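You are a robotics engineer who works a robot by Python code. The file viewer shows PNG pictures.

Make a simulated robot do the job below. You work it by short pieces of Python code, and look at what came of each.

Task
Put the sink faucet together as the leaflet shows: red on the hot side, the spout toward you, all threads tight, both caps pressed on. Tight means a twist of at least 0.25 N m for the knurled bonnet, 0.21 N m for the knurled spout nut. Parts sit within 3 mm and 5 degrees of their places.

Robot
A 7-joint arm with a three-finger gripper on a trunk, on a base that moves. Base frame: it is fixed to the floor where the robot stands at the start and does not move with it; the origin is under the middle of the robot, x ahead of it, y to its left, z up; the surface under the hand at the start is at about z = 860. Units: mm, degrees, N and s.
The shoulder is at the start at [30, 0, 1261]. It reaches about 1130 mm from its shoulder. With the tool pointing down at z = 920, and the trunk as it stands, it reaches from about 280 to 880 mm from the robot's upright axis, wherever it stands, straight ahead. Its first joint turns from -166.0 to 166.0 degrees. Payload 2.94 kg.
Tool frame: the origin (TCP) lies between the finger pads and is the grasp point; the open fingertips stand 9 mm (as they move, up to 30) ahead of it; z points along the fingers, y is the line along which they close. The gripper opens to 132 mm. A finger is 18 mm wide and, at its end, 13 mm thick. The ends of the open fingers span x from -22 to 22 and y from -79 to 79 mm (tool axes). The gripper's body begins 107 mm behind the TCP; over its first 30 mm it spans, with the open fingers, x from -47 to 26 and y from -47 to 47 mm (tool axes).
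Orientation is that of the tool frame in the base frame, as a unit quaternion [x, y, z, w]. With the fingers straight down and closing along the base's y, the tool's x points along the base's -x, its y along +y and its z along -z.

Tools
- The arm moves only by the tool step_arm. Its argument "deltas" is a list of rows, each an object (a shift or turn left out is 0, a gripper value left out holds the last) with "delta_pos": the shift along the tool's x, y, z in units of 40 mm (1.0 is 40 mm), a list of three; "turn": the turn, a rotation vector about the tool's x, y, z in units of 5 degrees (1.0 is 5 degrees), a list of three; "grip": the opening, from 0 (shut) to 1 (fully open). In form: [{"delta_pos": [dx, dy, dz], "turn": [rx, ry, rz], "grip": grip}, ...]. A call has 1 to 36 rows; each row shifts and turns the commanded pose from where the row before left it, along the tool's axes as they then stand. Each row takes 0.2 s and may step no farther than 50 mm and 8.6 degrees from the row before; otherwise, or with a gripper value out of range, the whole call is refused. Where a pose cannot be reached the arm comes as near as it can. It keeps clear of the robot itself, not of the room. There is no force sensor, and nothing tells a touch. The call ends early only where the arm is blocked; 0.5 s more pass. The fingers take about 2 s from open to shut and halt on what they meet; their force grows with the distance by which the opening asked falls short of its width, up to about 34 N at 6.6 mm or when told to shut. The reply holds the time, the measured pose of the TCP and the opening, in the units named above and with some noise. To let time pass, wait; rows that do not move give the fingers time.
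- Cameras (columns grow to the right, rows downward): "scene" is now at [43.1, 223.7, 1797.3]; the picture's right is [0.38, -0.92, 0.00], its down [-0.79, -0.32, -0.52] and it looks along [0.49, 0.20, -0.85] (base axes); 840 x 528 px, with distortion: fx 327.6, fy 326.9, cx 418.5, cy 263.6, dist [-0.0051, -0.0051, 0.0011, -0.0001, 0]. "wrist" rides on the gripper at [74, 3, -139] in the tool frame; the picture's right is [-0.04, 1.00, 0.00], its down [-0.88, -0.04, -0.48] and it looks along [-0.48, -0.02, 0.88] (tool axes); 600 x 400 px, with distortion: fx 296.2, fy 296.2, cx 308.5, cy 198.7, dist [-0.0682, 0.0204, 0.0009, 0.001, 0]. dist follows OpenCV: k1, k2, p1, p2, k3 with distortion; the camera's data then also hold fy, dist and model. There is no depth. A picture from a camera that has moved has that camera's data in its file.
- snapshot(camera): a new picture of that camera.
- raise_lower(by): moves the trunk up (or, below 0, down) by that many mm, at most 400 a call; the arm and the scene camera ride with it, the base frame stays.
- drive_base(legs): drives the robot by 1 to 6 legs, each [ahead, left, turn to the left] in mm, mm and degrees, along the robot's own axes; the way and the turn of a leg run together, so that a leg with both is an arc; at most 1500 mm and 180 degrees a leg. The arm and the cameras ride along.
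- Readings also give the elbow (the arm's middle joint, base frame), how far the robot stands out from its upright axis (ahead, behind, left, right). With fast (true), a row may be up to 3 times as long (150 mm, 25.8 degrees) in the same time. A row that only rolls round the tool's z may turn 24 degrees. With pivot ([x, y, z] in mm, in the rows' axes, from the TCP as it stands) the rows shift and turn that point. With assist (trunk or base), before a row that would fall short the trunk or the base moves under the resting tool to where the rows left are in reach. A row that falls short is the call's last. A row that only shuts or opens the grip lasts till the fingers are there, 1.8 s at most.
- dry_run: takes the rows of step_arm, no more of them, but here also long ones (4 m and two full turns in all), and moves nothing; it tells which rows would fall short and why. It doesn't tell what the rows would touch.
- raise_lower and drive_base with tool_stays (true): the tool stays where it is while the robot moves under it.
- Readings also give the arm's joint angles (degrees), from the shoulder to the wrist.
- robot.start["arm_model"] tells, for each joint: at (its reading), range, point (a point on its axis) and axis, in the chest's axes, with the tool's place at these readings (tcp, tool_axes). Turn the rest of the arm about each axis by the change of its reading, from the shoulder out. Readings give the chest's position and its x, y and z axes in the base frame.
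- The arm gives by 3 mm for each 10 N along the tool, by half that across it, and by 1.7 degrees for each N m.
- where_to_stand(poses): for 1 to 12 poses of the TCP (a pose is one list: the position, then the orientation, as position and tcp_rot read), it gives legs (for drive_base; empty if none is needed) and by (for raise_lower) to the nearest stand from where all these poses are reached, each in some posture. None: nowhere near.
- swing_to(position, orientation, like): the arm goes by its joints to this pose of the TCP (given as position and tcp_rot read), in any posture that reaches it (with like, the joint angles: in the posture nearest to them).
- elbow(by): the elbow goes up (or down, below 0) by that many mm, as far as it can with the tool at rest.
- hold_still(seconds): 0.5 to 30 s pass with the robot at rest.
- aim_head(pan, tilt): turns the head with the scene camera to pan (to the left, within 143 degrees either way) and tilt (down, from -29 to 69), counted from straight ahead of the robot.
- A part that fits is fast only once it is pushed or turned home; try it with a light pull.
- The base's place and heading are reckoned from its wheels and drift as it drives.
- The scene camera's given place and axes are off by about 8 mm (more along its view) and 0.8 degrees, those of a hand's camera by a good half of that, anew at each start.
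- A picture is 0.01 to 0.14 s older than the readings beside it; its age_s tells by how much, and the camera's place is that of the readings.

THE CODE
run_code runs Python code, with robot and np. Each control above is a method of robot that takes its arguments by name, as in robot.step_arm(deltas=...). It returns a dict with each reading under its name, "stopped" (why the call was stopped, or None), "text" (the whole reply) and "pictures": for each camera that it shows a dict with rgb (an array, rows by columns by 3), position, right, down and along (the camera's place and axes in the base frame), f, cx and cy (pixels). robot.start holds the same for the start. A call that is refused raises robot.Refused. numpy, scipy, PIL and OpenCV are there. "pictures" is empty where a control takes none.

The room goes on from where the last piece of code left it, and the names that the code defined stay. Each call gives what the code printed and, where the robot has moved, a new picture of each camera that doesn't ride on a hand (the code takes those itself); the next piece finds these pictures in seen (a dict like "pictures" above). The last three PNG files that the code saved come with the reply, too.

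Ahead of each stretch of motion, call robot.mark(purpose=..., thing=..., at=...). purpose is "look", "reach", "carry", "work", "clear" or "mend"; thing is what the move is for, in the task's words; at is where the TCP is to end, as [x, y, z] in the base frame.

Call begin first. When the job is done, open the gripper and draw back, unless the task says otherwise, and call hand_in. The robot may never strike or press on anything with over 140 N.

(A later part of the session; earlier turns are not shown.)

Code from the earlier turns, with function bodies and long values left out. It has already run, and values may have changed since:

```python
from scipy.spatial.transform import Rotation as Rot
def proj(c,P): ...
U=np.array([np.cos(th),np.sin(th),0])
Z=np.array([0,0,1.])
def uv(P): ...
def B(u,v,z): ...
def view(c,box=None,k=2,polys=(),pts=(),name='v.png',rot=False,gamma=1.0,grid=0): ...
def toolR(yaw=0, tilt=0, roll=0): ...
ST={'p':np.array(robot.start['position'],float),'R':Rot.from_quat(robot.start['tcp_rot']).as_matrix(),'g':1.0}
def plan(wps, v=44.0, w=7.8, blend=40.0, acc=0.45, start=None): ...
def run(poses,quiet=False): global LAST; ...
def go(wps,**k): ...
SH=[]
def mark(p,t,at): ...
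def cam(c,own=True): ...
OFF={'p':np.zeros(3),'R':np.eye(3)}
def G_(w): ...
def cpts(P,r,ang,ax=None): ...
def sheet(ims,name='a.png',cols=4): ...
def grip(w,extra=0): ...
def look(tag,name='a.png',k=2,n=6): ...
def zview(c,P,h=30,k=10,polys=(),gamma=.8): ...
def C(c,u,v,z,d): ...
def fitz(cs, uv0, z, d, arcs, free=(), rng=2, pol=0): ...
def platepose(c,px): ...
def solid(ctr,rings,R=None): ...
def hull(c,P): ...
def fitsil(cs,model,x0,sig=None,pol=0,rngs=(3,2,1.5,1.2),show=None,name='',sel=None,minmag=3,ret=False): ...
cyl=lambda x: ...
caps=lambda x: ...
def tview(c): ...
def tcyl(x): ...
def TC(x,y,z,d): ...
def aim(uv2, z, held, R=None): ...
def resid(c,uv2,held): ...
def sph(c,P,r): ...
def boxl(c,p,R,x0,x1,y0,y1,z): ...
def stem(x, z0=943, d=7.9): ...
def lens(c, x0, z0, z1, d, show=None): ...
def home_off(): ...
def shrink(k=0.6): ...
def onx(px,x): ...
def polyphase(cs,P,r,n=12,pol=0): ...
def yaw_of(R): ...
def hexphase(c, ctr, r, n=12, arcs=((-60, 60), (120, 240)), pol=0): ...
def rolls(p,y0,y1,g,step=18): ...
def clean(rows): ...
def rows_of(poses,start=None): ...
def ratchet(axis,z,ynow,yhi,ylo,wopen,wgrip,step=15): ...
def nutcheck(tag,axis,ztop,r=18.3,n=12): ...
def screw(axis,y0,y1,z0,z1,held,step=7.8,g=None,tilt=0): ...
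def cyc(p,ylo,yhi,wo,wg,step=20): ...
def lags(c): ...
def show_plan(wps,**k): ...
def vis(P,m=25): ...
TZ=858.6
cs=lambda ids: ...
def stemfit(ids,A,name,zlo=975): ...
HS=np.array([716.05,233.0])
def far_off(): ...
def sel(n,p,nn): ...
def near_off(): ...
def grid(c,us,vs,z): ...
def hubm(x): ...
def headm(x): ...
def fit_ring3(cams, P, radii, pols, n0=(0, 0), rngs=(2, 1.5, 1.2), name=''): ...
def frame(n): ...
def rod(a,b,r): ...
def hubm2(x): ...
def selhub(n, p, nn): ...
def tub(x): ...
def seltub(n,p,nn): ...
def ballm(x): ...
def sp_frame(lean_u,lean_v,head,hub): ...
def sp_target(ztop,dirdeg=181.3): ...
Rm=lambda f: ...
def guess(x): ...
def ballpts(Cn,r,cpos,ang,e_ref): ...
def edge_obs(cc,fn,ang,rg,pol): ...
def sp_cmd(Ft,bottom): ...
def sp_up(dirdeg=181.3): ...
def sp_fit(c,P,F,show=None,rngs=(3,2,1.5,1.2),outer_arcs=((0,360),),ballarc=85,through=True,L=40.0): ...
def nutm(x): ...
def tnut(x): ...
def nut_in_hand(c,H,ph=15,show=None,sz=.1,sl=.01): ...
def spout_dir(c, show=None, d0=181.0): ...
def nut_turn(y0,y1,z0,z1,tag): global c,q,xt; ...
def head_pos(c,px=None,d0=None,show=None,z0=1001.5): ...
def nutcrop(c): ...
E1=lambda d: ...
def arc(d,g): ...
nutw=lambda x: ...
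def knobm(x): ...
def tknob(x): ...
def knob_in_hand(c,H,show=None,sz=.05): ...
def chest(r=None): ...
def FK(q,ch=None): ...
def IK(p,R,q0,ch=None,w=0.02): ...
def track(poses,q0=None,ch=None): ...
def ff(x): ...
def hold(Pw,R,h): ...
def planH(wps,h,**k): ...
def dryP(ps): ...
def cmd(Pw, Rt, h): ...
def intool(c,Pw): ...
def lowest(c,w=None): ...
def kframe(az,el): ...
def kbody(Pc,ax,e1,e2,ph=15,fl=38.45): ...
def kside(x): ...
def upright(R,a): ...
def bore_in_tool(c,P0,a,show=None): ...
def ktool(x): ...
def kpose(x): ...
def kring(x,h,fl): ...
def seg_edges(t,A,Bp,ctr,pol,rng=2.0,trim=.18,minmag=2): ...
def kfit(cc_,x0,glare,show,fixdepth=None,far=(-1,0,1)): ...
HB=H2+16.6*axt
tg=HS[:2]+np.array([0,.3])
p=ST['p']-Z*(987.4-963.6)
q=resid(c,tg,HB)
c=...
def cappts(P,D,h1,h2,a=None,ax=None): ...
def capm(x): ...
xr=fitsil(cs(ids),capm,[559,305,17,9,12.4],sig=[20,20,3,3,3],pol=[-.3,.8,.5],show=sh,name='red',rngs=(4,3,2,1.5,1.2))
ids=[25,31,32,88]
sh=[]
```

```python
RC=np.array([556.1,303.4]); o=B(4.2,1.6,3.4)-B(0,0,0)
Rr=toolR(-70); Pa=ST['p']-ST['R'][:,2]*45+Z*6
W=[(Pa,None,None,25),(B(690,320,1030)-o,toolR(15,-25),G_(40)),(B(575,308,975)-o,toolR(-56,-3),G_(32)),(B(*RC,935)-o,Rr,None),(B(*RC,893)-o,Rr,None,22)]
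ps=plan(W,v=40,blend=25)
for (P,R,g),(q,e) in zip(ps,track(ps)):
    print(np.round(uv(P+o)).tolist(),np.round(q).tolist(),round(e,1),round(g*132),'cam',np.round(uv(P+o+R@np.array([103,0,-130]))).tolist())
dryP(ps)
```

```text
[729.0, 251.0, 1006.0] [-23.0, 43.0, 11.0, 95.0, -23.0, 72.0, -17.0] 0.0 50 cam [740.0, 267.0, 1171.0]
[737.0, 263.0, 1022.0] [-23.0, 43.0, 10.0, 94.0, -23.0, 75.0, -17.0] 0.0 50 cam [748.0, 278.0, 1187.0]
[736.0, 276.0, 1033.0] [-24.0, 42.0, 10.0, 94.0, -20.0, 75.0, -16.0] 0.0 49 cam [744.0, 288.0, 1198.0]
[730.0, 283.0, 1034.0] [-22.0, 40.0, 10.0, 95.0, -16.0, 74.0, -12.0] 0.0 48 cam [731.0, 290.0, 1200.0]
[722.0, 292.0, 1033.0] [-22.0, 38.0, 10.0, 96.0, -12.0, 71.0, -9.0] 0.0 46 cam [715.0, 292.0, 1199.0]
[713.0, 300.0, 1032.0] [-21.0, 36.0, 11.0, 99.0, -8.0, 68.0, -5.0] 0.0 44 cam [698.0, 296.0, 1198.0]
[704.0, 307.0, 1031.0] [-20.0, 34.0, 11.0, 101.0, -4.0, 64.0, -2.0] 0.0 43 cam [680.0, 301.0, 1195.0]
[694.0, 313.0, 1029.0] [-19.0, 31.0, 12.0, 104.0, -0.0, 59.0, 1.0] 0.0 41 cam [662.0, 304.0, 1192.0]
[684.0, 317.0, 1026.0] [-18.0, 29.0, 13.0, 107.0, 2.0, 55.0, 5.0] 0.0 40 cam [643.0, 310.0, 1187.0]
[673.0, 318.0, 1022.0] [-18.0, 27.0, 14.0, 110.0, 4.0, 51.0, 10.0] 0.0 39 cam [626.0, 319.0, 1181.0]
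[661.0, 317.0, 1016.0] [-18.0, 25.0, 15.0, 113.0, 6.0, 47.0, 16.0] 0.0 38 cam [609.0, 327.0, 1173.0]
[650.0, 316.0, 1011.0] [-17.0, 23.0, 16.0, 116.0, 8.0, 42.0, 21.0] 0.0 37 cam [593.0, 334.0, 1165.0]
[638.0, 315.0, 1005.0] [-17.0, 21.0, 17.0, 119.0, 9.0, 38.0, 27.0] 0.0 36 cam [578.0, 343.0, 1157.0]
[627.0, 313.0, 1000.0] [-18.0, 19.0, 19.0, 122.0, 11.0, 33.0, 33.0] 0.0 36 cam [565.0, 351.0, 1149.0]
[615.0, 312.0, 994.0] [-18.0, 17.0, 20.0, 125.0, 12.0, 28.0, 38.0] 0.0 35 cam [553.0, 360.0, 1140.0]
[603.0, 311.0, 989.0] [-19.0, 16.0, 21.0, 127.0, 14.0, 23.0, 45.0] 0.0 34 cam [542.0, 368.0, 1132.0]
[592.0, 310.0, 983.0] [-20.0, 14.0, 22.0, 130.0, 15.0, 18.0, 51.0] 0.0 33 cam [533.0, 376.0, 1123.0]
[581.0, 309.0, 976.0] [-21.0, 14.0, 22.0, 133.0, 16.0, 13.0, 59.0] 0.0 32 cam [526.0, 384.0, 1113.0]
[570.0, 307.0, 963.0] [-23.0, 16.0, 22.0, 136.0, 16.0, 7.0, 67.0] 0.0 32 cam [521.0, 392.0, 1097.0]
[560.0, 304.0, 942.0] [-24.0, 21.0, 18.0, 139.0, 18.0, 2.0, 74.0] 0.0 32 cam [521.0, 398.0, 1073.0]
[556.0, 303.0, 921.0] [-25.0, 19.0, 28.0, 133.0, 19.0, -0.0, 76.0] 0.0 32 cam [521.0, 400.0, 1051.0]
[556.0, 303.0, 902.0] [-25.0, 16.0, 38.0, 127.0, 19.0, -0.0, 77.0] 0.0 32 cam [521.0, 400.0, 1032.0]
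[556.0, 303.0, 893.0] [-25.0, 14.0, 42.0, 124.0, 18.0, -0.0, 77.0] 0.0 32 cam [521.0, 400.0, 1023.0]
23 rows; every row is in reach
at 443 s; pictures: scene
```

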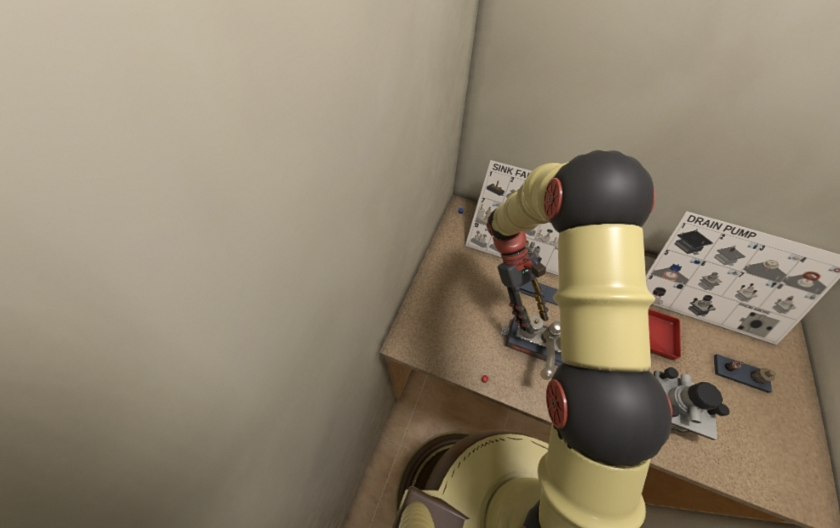

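```python
W[-2]=(B(*RC,945)-o,Rr,None); W[-1]=(B(*RC,910)-o,Rr,None,25)
mark('reach','red cap',B(*RC,889))
go(W,v=40,blend=25)
c=look('above red cap'); print(c['J'])
sh=[]
x=fitsil([cam(c)],capm,[*RC,17.69,11.5,15.1],sig=[20,20,.05,.05,.05],pol=[-.3,.8,.5],show=sh,name='red',rngs=(2,1.5,1.2)); sheet(sh,'b.png')
print(intool(c,B(*x[:2],858.55)))
```

```text
t 448.0 uvz [556.2 302.7 909.5] err(uvz) [4.3 0.9 2.9] rot err [-0.11, 0.04, -0.49] w 32.1 J [-24.6, 19.5, 25.3, 134.6, 1.3, 0.5, 93.7] stopped None
cam in tool [77.81, 2.4, -142.61] rot [0.43, -0.16, -0.34] table 858.55 sd [0.04, 0.04, 0.07, 0.0, 0.01, 0.01, 0.0] mad 0.17
  184 above red cap ex [0.24, -0.04, 0.25, -0.02, 0.01, 0.05] sd [0.08, 0.08, 0.07] links 477
true tcp [555.92, 302.71, 908.9] off [4.02, 0.91, 2.3] rot(u,v,z) [-0.05, 0.09, -0.37] reading off [4.3 0.9 2.9]
[-24.6, 19.5, 25.3, 134.6, 1.3, 0.5, 93.7]
red [556.02, 303.35, 17.7, 11.5, 15.1] n 84 mad 0.13
[ 0.6  0.4 50.3]
at 448 s; pictures: scene, a.png, b.png
```

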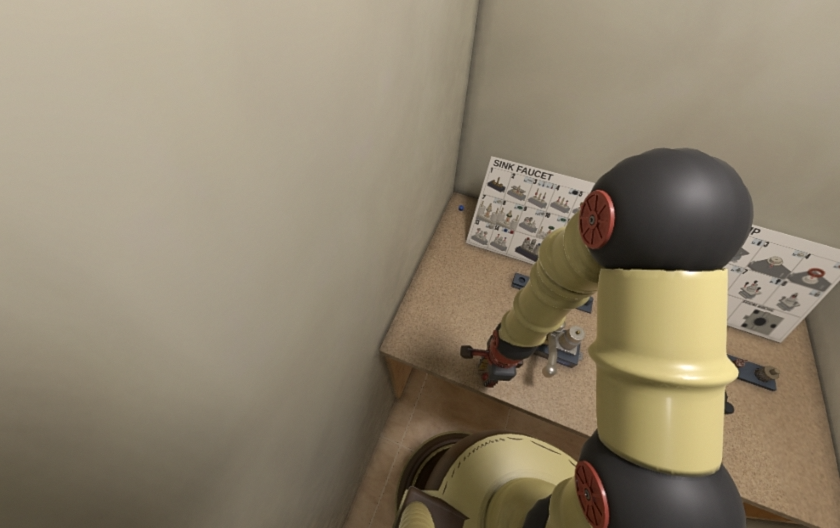

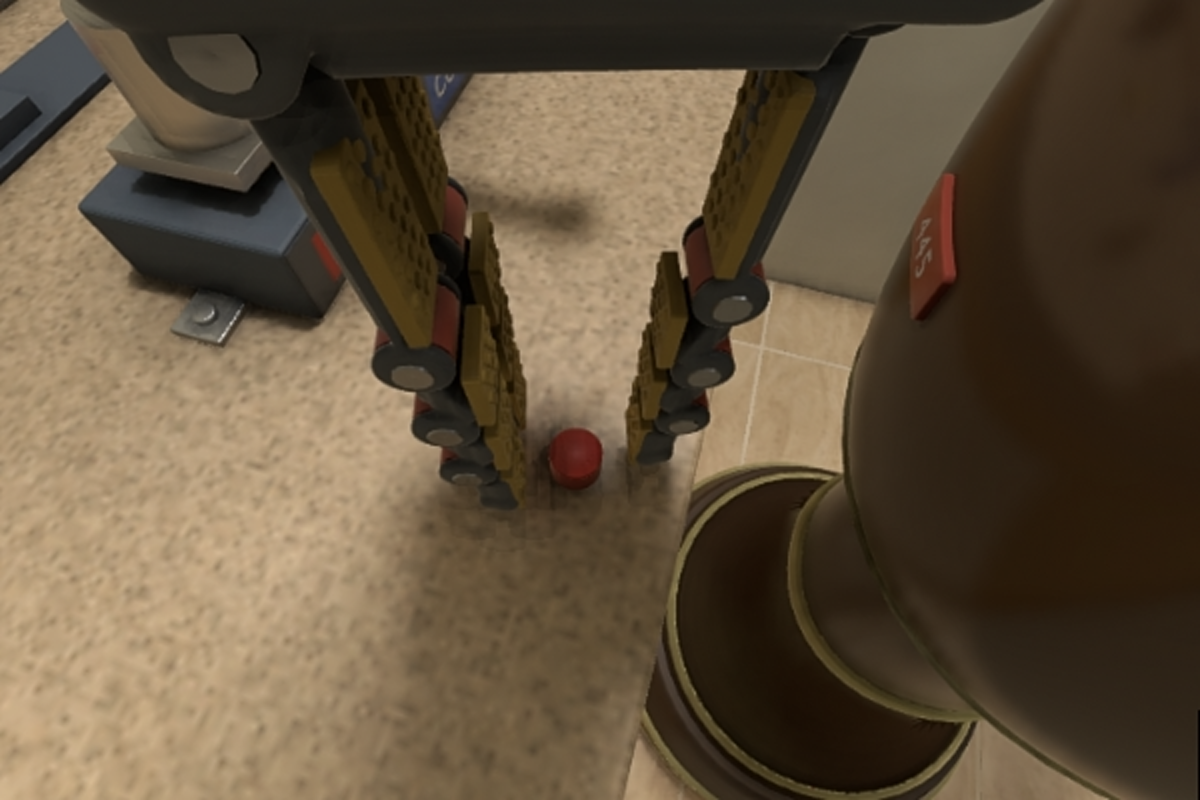

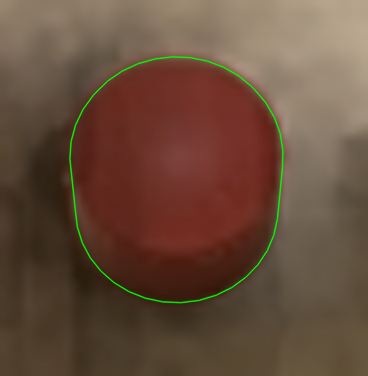

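```python
RC=np.array([556.05,303.38]); HC=np.array([0,.6,31.3])
p,R=cmd(B(*RC,858.55),Rr,HC); p=p-Z*0.5
ps=plan([(p,R,G_(26))],v=12); run(ps+[(p,R,G_(19)),(p,R,0.)],quiet=True); grip(0)
c=look('red cap gripped'); print(lowest(c))
sh=[]
x=fitsil([cam(c)],capm,[*RC,17.69,11.5,15.1],sig=[20,20,.05,.05,.05],pol=[-.3,.8,.5],show=sh,name='red',rngs=(2,1.5,1.2)); 
HC=intool(c,B(*x[:2],858.55)); print(np.round(HC,2).tolist())
def tcapm(x):
    a=Rot.from_rotvec(np.radians([x[3],x[4],0])).apply([0,0,-1.]); e1=np.array([1.,0,0]); e1=e1-a*(e1@a); e1/=np.linalg.norm(e1)
    return cappts(np.array(x[:3]),17.69,11.5,15.1,a,(e1,np.cross(a,e1)))
RED=[-.3,.8,.5]; BLU=[.8,.4,-.5]
def cap_in_hand(c,H,pol,show=None,tilt=(0,0),st=.05): return fitsil([tview(c)],tcapm,[*H,*tilt],sig=[5,5,.02,.02,st],pol=pol,show=show,name='cap in tool',rngs=(2,1.5,1.2))
cap_in_hand(c,HC,RED,sh); sh.append(zview(tview(c),HC,25,8)); sheet(sh,'b.png')
```

```text
t 450.7 uvz [555.  303.8 889.9] err(uvz) [3.6 1.5 2.8] rot err [-0.24, -0.02, -0.35] w 16.4 J [-24.7, 20.6, 25.9, 134.0, 1.4, -0.6, 93.3] stopped None
cam in tool [77.8, 2.4, -142.61] rot [0.43, -0.16, -0.34] table 858.55 sd [0.04, 0.04, 0.07, 0.0, 0.01, 0.01, 0.0] mad 0.17
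  185 red cap gripped ex [0.49, -0.35, -0.26, -0.03, 0.06, 0.05] sd [0.09, 0.08, 0.08] links 385
true tcp [555.53, 303.03, 889.67] off [4.07, 0.76, 2.61] rot(u,v,z) [-0.14, 0.16, -0.25] reading off [3.6 1.5 2.8]
[np.float64(2.1), np.float64(2.1), np.float64(2.1), np.float64(2.1)]
red [556.01, 303.16, 17.69, 11.5, 15.1] n 65 mad 0.13
[-0.01, 0.55, 31.11]
cap in tool [-0.02, 0.53, 31.11, 0.0, -0.0] n 65 mad 0.13
at 451 s; pictures: scene, a.png, b.png
```

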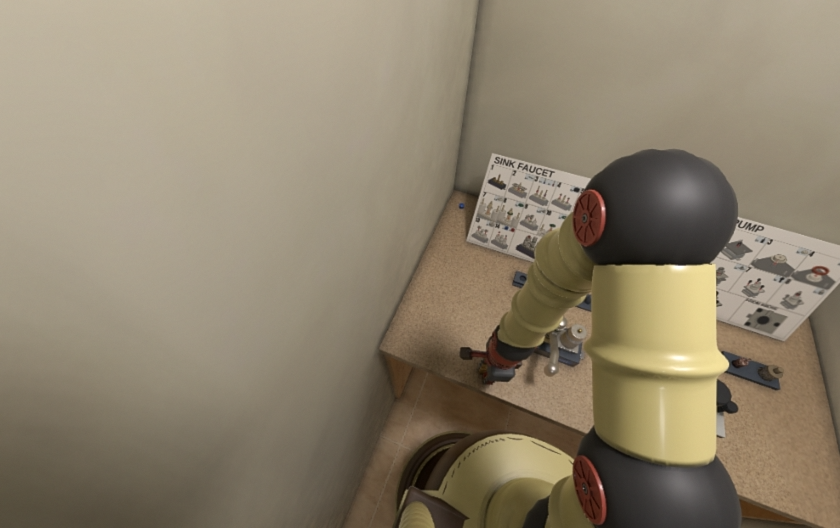

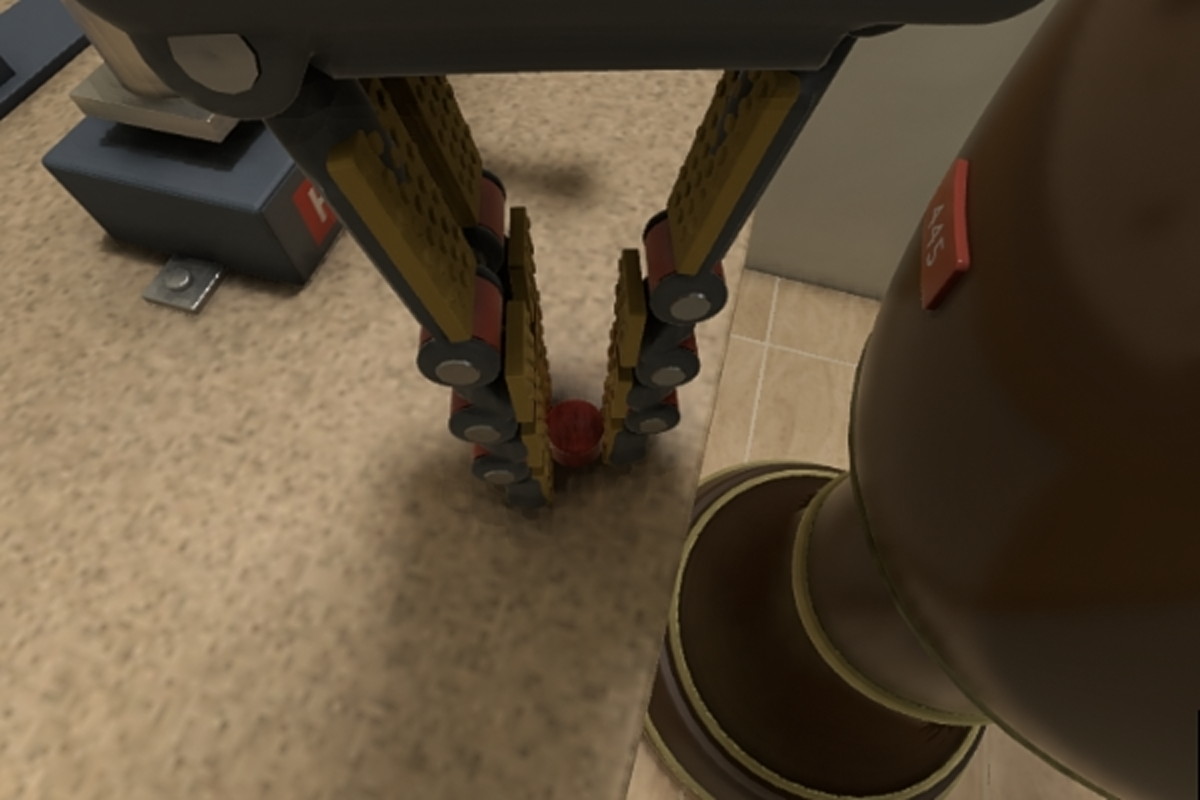

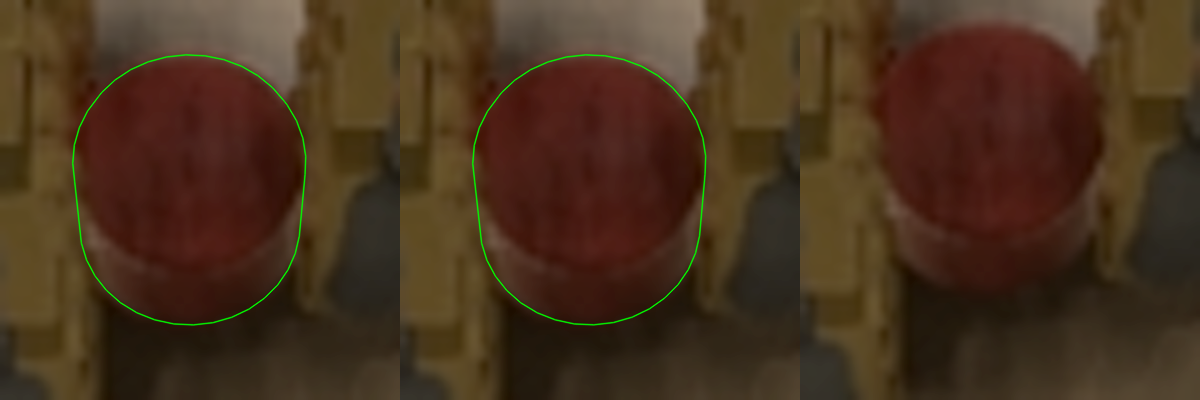

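```python
HC=np.array([0,.55,31.1]); o0=OFF['p'].copy(); o=B(4.6,2.0,2.6)-B(0,0,0); Rc_=ST['R']
mark('carry','red cap',B(*HS[:2],1017.2))
go([(B(566,303,930)-o0,Rc_,0.),(B(640,285,1040)-o,Rc_,0.),(B(*HS[:2],1058)-o,Rc_,0.)],v=26,blend=35)
c=look('red cap above hot'); sh=[]
cap_in_hand(c,HC,RED,sh); resid(c,HS[:2],HC)
cc=cam(c); a=np.radians(np.arange(0,361,10))
sh.append(zview(cc,B(*HS[:2],990),30,9,[proj(cc,cpts(B(*HS[:2],995.8),3.0,a)),proj(cc,cpts(B(*HS[:2],994.8),3.95,a)),proj(cc,cpts(B(*HS[:2],986.1),4.5,a))],gamma=1))
sh.append(zview(cc,B(*HS[:2],990),30,9,gamma=1))
sheet(sh,'b.png')
```

```text
t 453.6 uvz [ 715.6  231.3 1058.1] err(uvz) [4.1 0.3 2.7] rot err [-0.24, -0.02, -0.35] w 16.4 J [-7.4, 12.9, 11.2, 122.4, -0.1, 33.3, 77.5] stopped None
cam in tool [77.8, 2.4, -142.61] rot [0.43, -0.16, -0.34] table 858.55 sd [0.04, 0.04, 0.07, 0.0, 0.01, 0.01, 0.0] mad 0.17
  186 red cap above hot ex [0.14, -0.59, 0.13, 0.05, 0.02, 0.02] sd [0.09, 0.08, 0.06] links 1377
true tcp [715.79, 230.58, 1058.12] off [4.34, -0.42, 2.72] rot(u,v,z) [-0.15, 0.13, -0.26] reading off [4.1 0.3 2.7]
cap in tool [-0.09, 0.63, 31.1, -0.0, 0.0] n 96 mad 0.16
held point at [716.29, 230.72, 1027.02] miss [0.24, -2.28]
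at 454 s; pictures: scene, a.png, b.png
```

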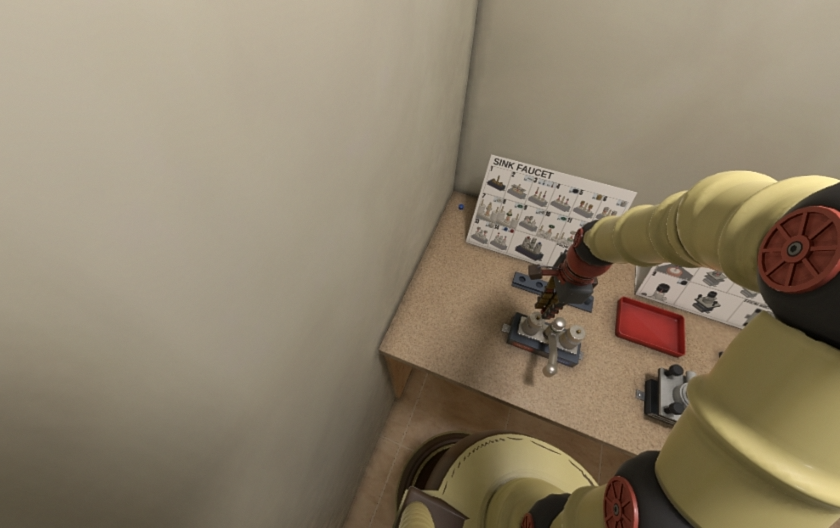

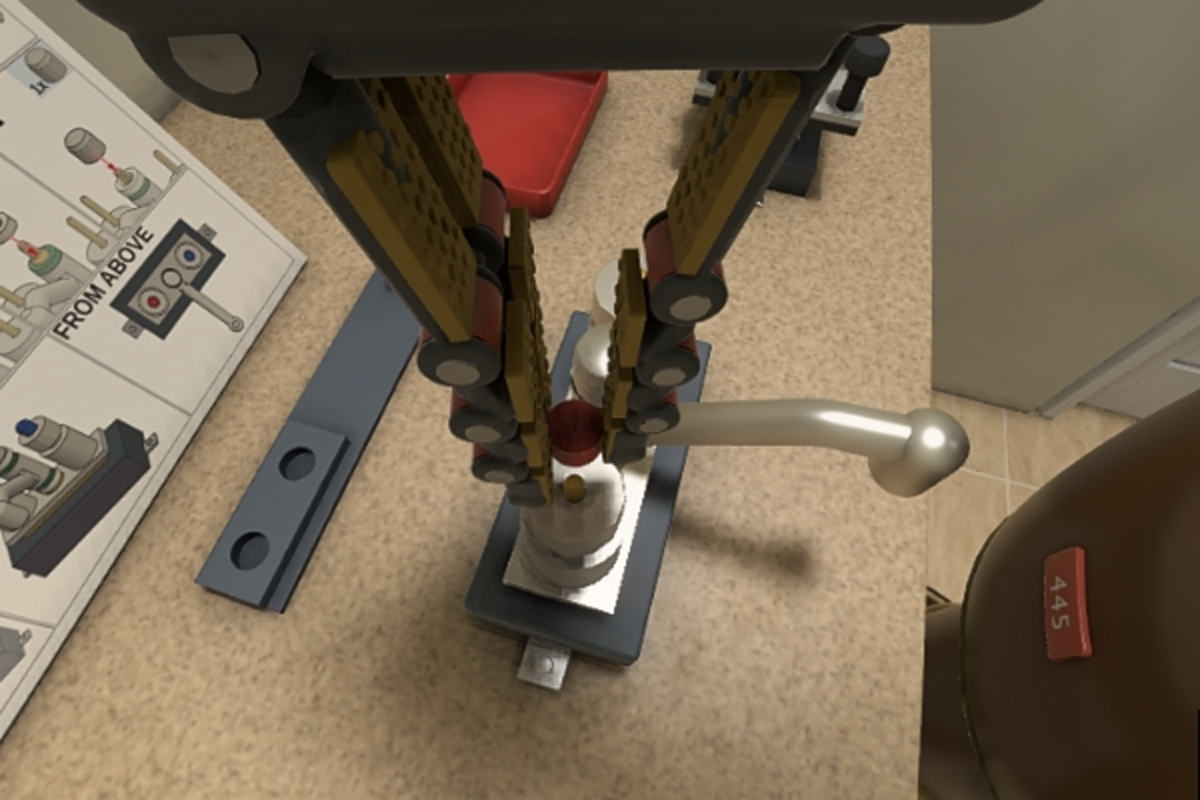

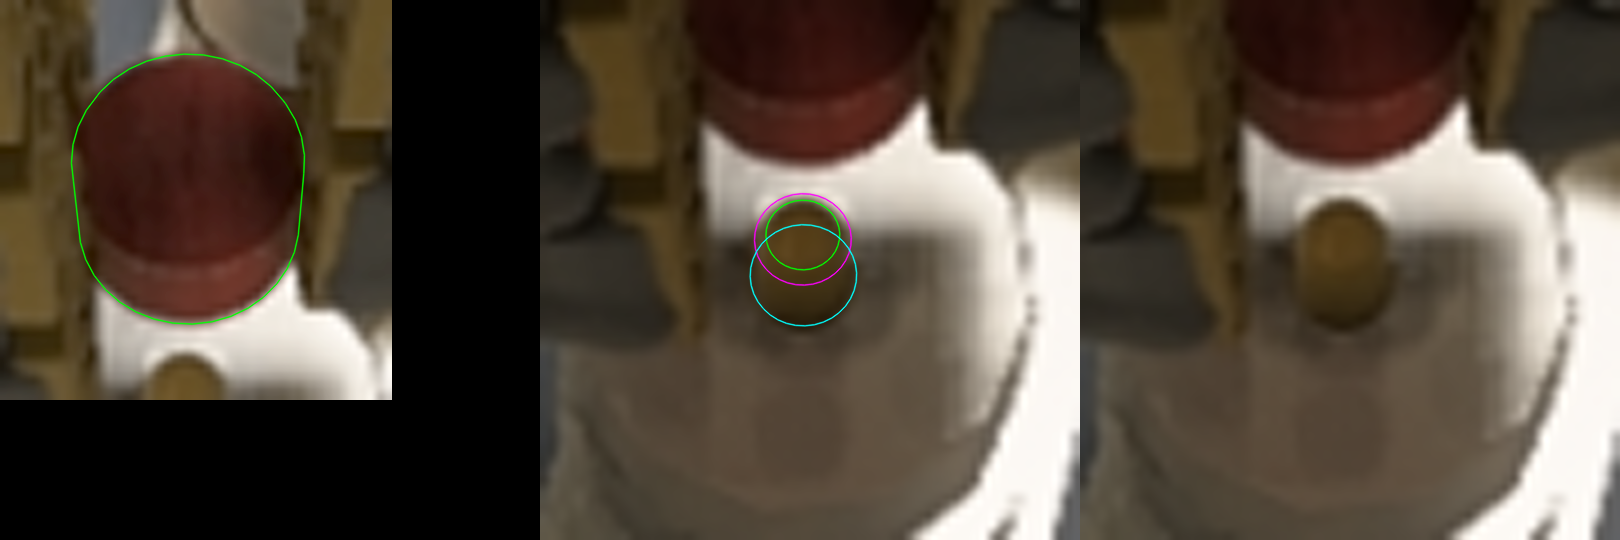

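```python
HC=np.array([-.05,.6,31.1]); tg=HS[:2]+np.array([0,.25])
Rt=OFF['R']@Rc_
p=hold(B(*tg,998.6),Rt,HC)-OFF['p']
go([(p+Z*12,Rc_,0.),(p,Rc_,0.)],v=12,blend=4)
c=look('red cap at tip'); sh=[]
cap_in_hand(c,HC,RED,sh); resid(c,tg,HC); sh.append(zview(tview(c),HC,30,9,gamma=.8)); sheet(sh,'b.png')
```

```text
t 454.7 uvz [ 714.5  232.6 1028.7] err(uvz) [ 3.4 -0.9  1.7] rot err [-0.24, -0.02, -0.35] w 16.4 J [-7.7, 15.0, 13.1, 122.2, -0.1, 29.5, 77.8] stopped None
cam in tool [77.8, 2.4, -142.61] rot [0.43, -0.16, -0.34] table 858.55 sd [0.04, 0.04, 0.07, 0.0, 0.01, 0.01, 0.0] mad 0.17
  187 red cap at tip ex [0.2, -0.27, 0.76, 0.02, 0.01, 0.09] sd [0.08, 0.06, 0.05] links 2384
true tcp [714.28, 233.15, 1029.49] off [3.13, -0.42, 2.52] rot(u,v,z) [-0.17, 0.13, -0.25] reading off [ 3.4 -0.9  1.7]
cap in tool [-0.14, 0.69, 31.1, -0.0, 0.0] n 70 mad 0.15
held point at [714.84, 233.24, 998.39] miss [-1.21, -0.01]
at 455 s; pictures: scene, a.png, b.png
```

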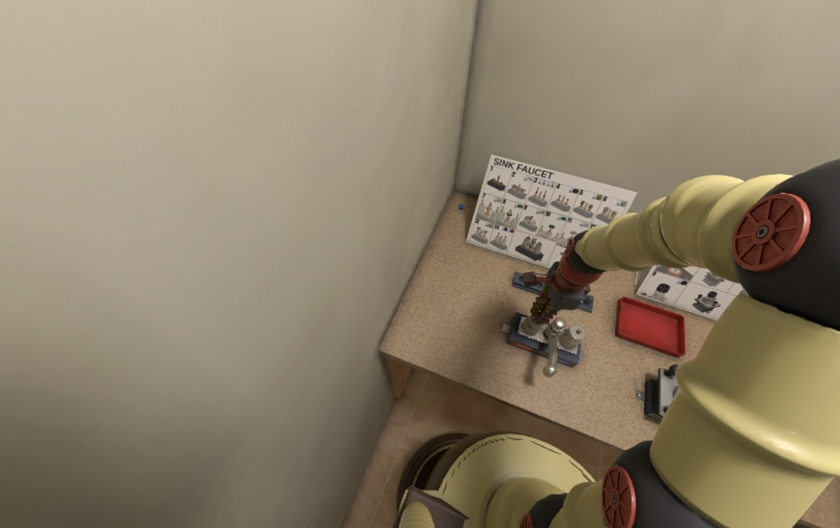

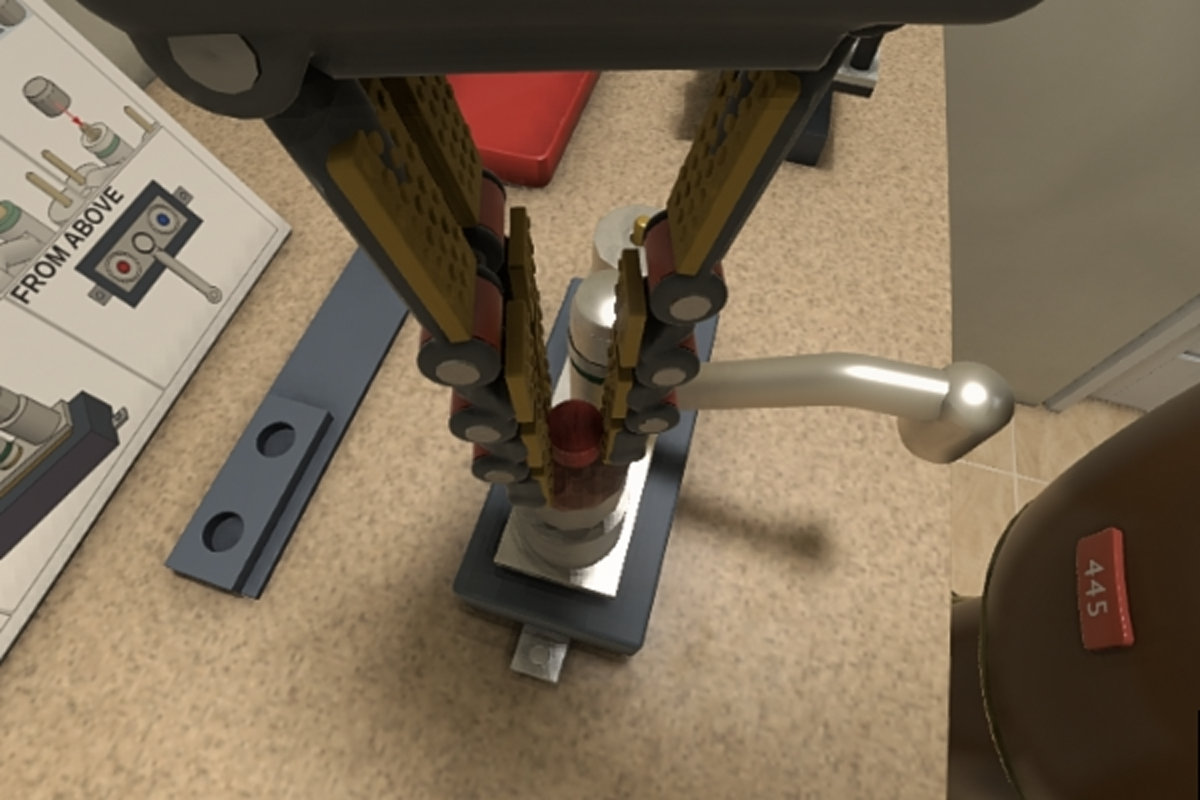

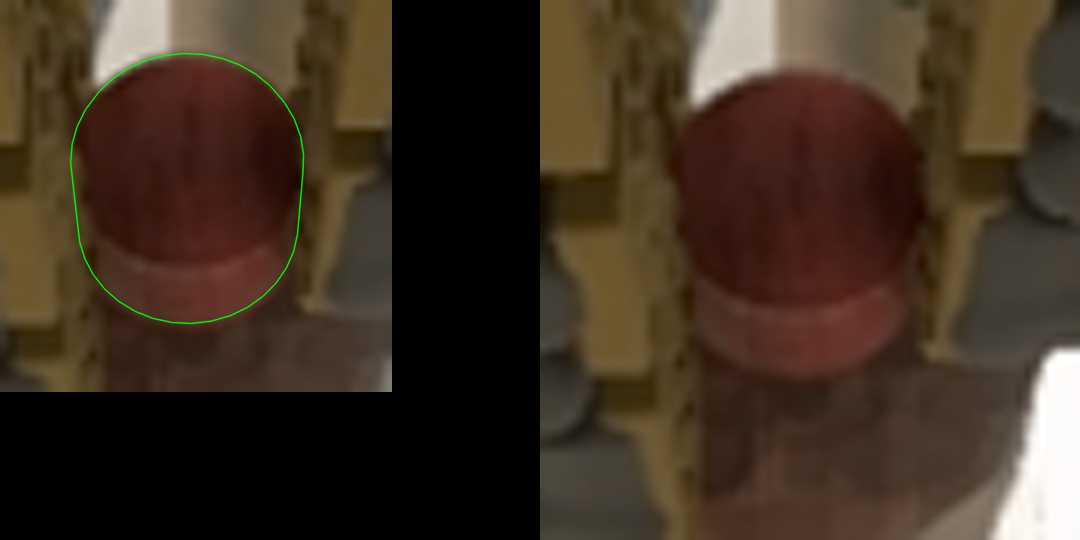

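```python
HC=np.array([-.1,.65,31.1]); Rt=OFF['R']@Rc_
p=hold(B(*tg,991.0),Rt,HC)-OFF['p']; z_free=OFF['p'][2]
run([(p+Z*6.5,Rc_,0.),(p+Z*5,Rc_,0.),(p+Z*2.5,Rc_,0.),(p,Rc_,0.)])
c=look('red cap entered'); sh=[]
cap_in_hand(c,HC,RED,sh); resid(c,tg,HC); sh.append(zview(tview(c),HC,30,9,gamma=.8)); sheet(sh,'b.png')
```

```text
t 456.1 uvz [ 715.9  232.2 1022.3] err(uvz) [ 3.6 -1.4  2.7] rot err [-0.35, 0.02, -0.35] w 16.4 J [-7.7, 16.0, 13.6, 121.7, -0.1, 28.7, 77.7] stopped None
cam in tool [77.8, 2.4, -142.61] rot [0.43, -0.16, -0.34] table 858.55 sd [0.04, 0.04, 0.07, 0.0, 0.01, 0.01, 0.0] mad 0.17
  188 red cap entered ex [-0.3, 0.38, 0.04, 0.1, 0.04, 0.08] sd [0.08, 0.06, 0.05] links 2465
true tcp [715.97, 233.29, 1021.7] off [3.68, -0.32, 2.11] rot(u,v,z) [-0.16, 0.21, -0.24] reading off [ 3.6 -1.4  2.7]
cap in tool [-0.08, 0.52, 31.1, -0.0, 0.0] n 70 mad 0.24
held point at [716.55, 233.36, 990.6] miss [0.5, 0.11]
at 456 s; pictures: scene, a.png, b.png
```

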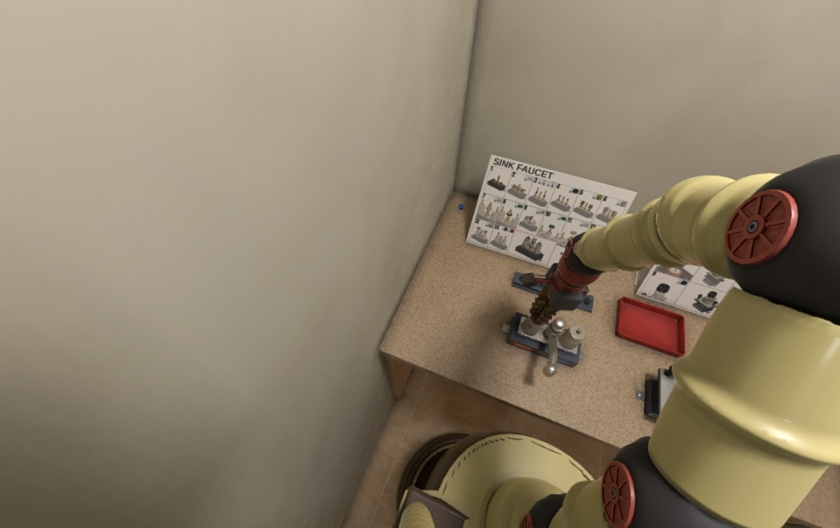

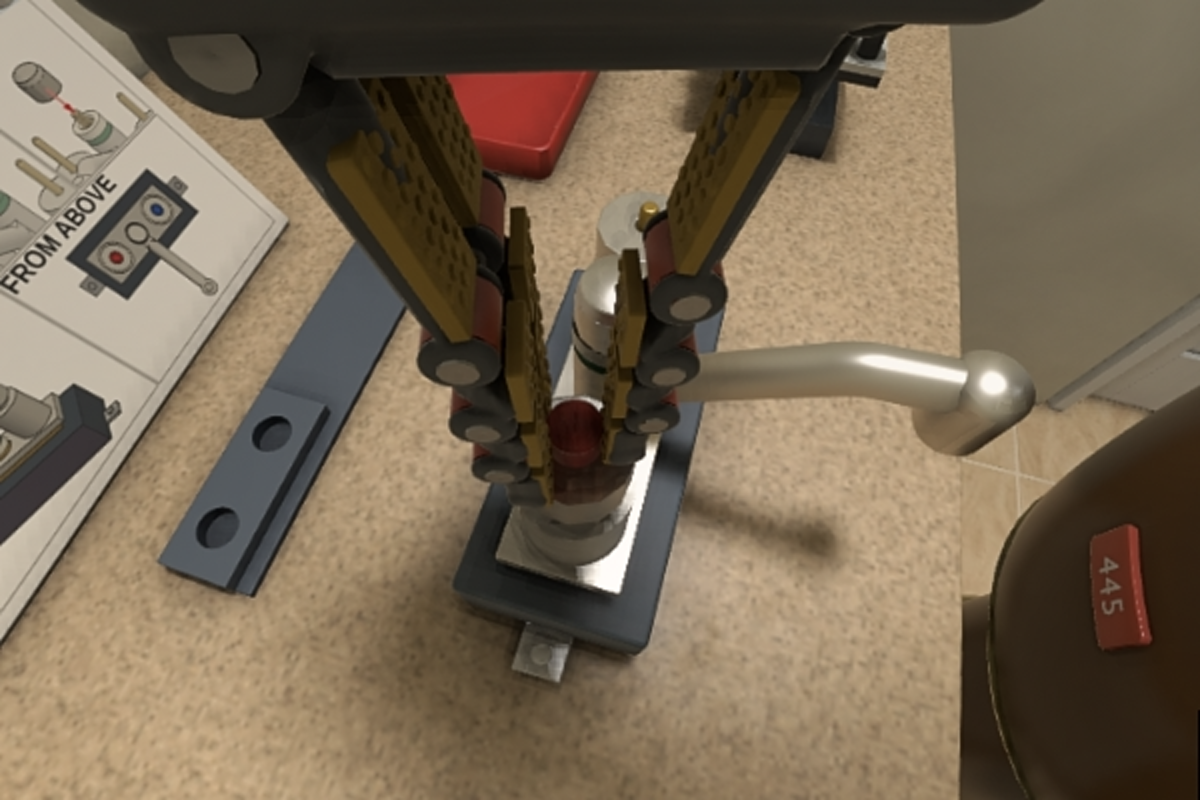

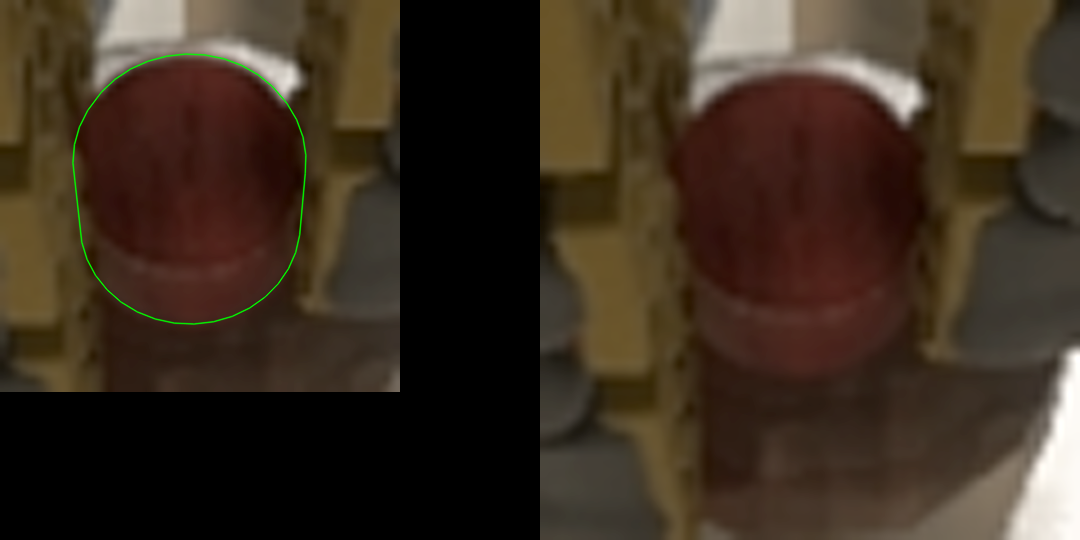

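```python
mark('work','red cap',B(*HS[:2],1017.2))
p0=ST['p'].copy()-U*0.3; z0=990.6
def press_to(zc):
    p=p0+Z*(zc-z0); go([(p,Rc_,0.)],v=2.5)
    c=look('cap press',name='a.png'); q=resid(c,tg,HC); print('asked',zc,'got',round(q[2],2),'force ~',round((q[2]-zc)/.3,1)); return c
c=press_to(982.5); sh=[]
cap_in_hand(c,HC,RED,sh); sh.append(zview(tview(c),HC,30,9,gamma=.8)); sheet(sh,'b.png')
```

```text
t 457.3 uvz [ 714.5  233.1 1017.9] err(uvz) [ 2.5 -0.5  6.4] rot err [-0.13, -0.06, -0.35] w 16.4 J [-7.7, 16.3, 13.9, 121.6, -0.1, 28.1, 77.7] stopped None
cam in tool [77.8, 2.41, -142.61] rot [0.43, -0.16, -0.34] table 858.55 sd [0.04, 0.04, 0.07, 0.0, 0.01, 0.01, 0.0] mad 0.17
  189 cap press ex [0.18, 0.67, 0.08, 0.11, 0.01, 0.01] sd [0.07, 0.06, 0.05] links 2573
true tcp [715.45, 233.22, 1017.77] off [3.45, -0.38, 6.28] rot(u,v,z) [-0.1, 0.07, -0.26] reading off [ 2.5 -0.5  6.4]
held point at [716.11, 233.32, 986.67] miss [0.06, 0.07]
asked 982.5 got 986.67 force ~ 13.9
cap in tool [-0.19, 0.55, 31.1, -0.0, 0.0] n 71 mad 0.17
at 457 s; pictures: scene, a.png, b.png
```

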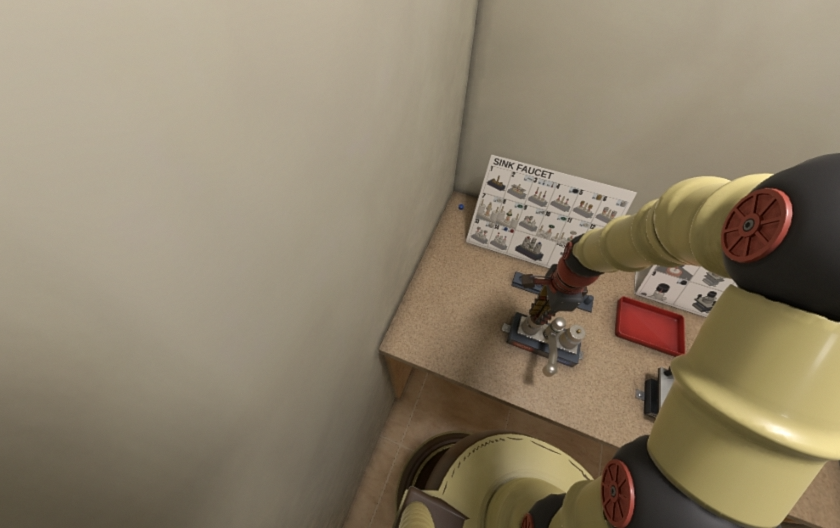

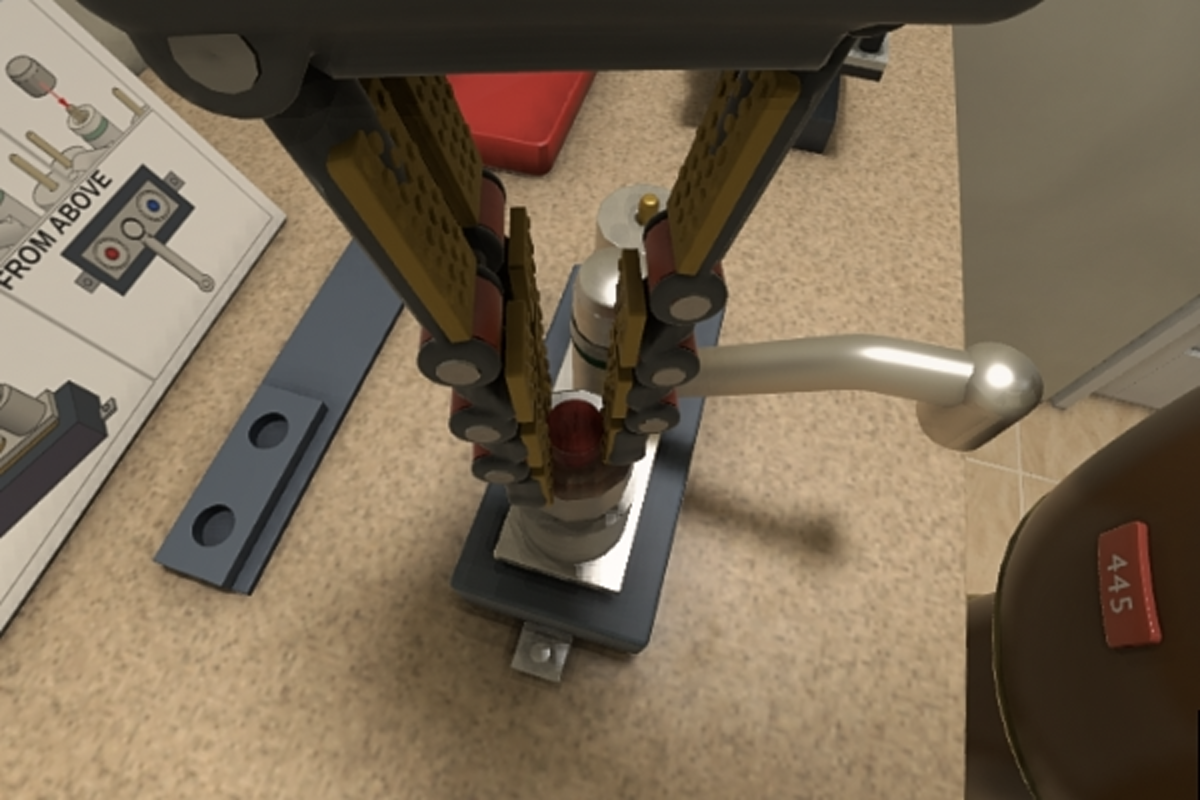

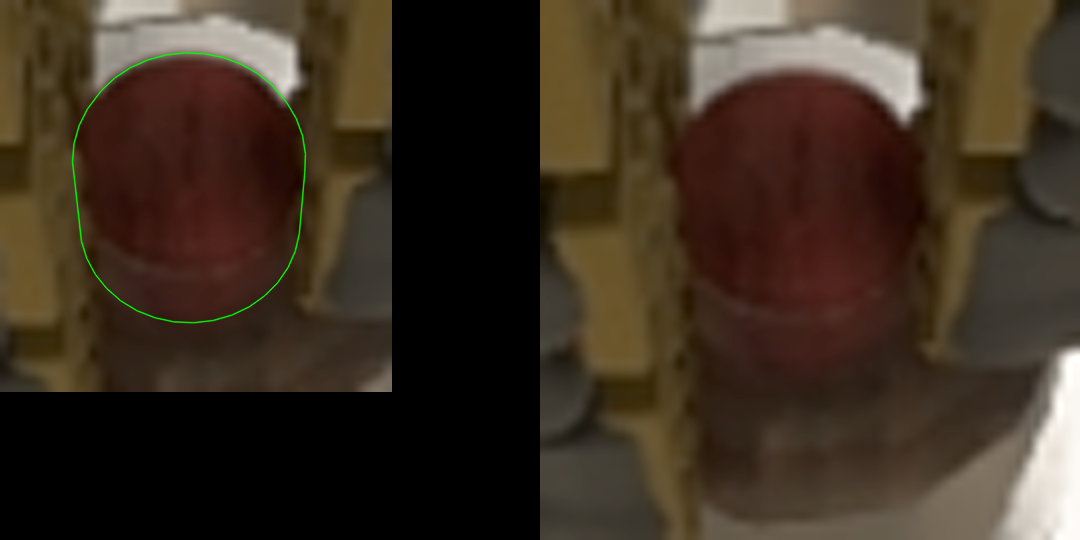

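```python
c=press_to(978.0); sh=[]
cap_in_hand(c,HC,RED,sh); sh.append(zview(tview(c),HC,30,9,gamma=.8)); sheet(sh,'b.png')
```

```text
t 458.1 uvz [ 714.5  233.1 1017.8] err(uvz) [ 2.5 -0.5 10.8] rot err [-0.24, -0.02, -0.35] w 16.4 J [-7.8, 16.7, 13.9, 121.2, -0.2, 28.3, 77.9] stopped None
cam in tool [77.8, 2.41, -142.6] rot [0.43, -0.16, -0.33] table 858.55 sd [0.04, 0.04, 0.07, 0.0, 0.01, 0.01, 0.0] mad 0.17
  190 cap press ex [0.12, 0.74, 0.13, 0.1, -0.0, 0.02] sd [0.07, 0.06, 0.05] links 2823
true tcp [715.54, 233.29, 1017.77] off [3.54, -0.31, 10.78] rot(u,v,z) [-0.18, 0.11, -0.24] reading off [ 2.5 -0.5 10.8]
held point at [716.17, 233.35, 986.67] miss [0.12, 0.1]
asked 978.0 got 986.67 force ~ 28.9
cap in tool [-0.18, 0.53, 31.1, -0.0, 0.0] n 69 mad 0.17
at 458 s; pictures: scene, a.png, b.png
```

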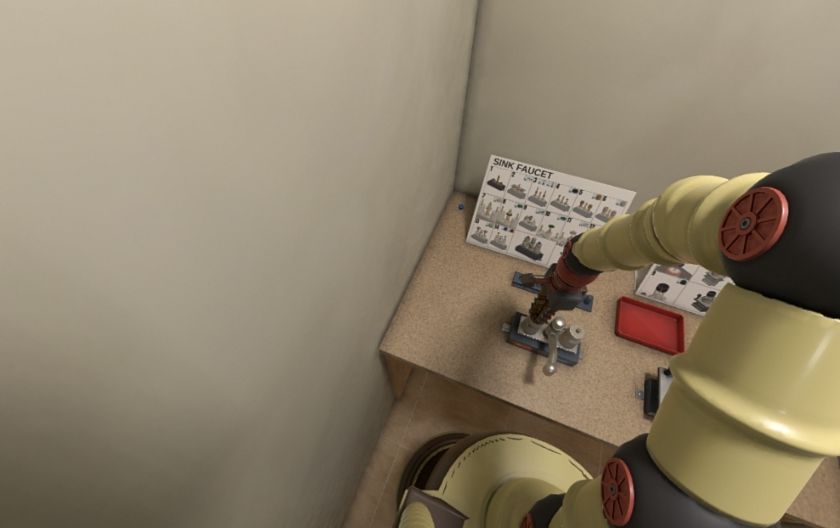

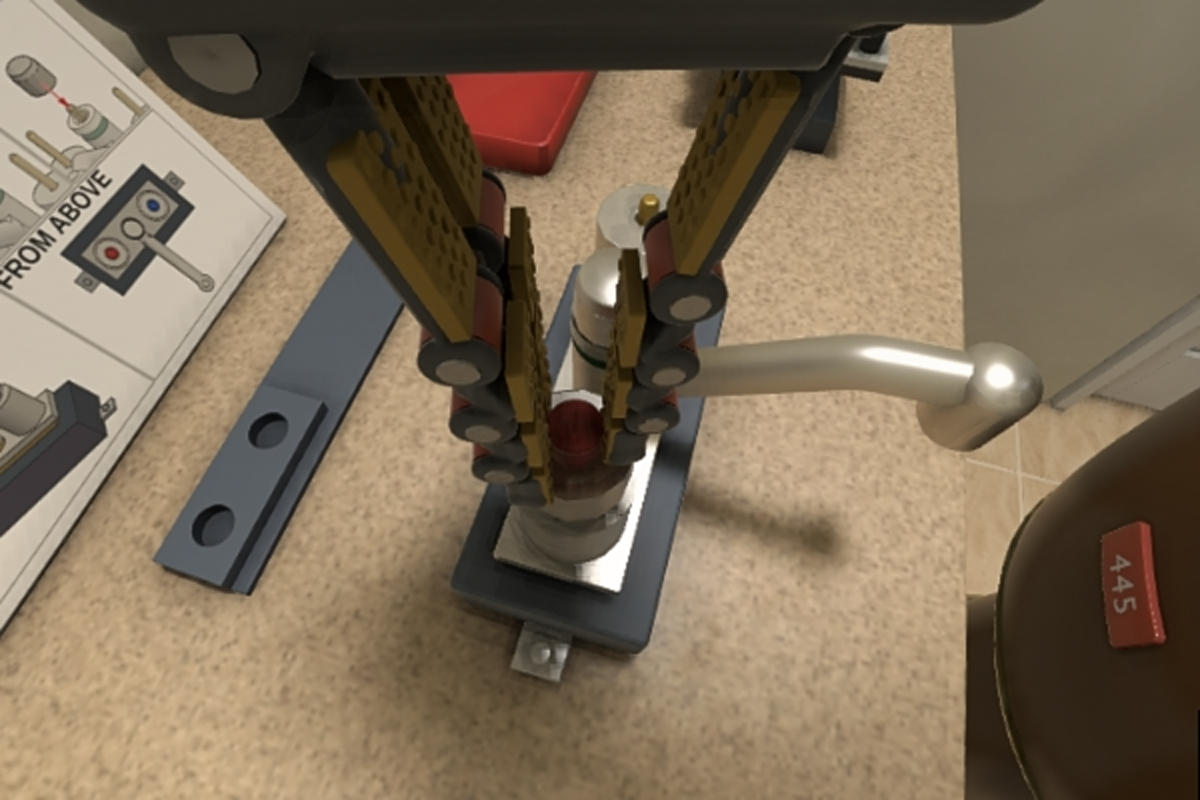

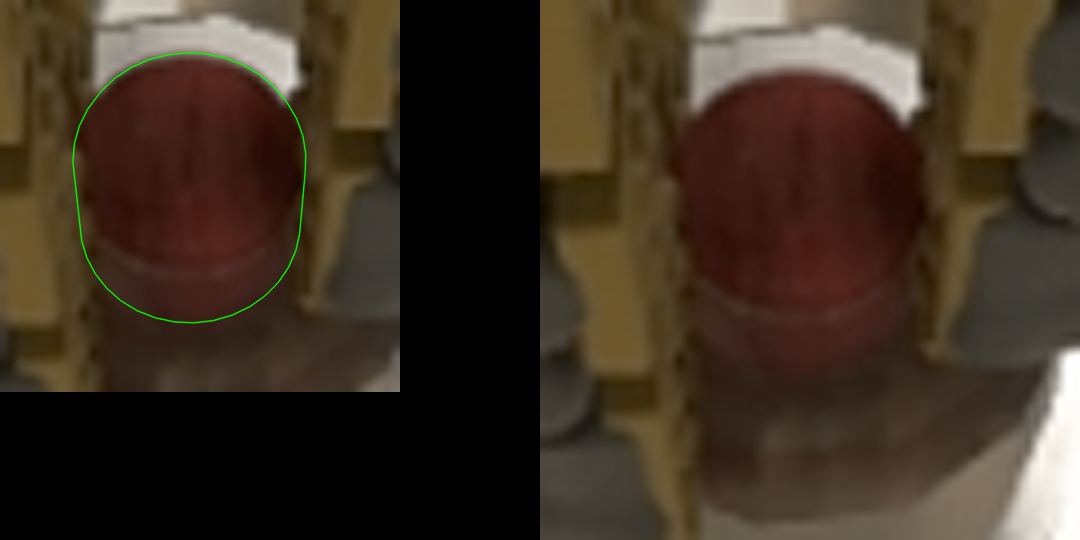

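```python
p=p0+Z*(988.6-z0); go([(p,Rc_,0.)],v=5)
c=look('cap pull'); q=resid(c,tg,HC); print('asked 988.6 got',round(q[2],2)); sh=[]
cap_in_hand(c,HC,RED,sh); sh.append(zview(tview(c),HC,30,9,gamma=.8)); sheet(sh,'b.png')
```

```text
t 459.1 uvz [ 714.6  233.2 1017.9] err(uvz) [ 2.6 -0.4  0.3] rot err [-0.2, 0.09, -0.35] w 16.4 J [-7.7, 16.2, 13.9, 121.5, -0.1, 28.3, 77.7] stopped None
cam in tool [77.8, 2.42, -142.6] rot [0.43, -0.16, -0.33] table 858.55 sd [0.04, 0.04, 0.07, 0.0, 0.01, 0.01, 0.0] mad 0.17
  191 cap pull ex [0.56, -0.1, -0.03, -0.06, 0.02, 0.04] sd [0.07, 0.06, 0.05] links 3051
true tcp [715.59, 233.3, 1017.8] off [3.59, -0.31, 0.21] rot(u,v,z) [-0.19, 0.26, -0.24] reading off [ 2.6 -0.4  0.3]
held point at [716.14, 233.35, 986.7] miss [0.09, 0.1]
asked 988.6 got 986.7
cap in tool [-0.19, 0.55, 31.1, -0.0, 0.0] n 69 mad 0.17
at 459 s; pictures: scene, a.png, b.png
```

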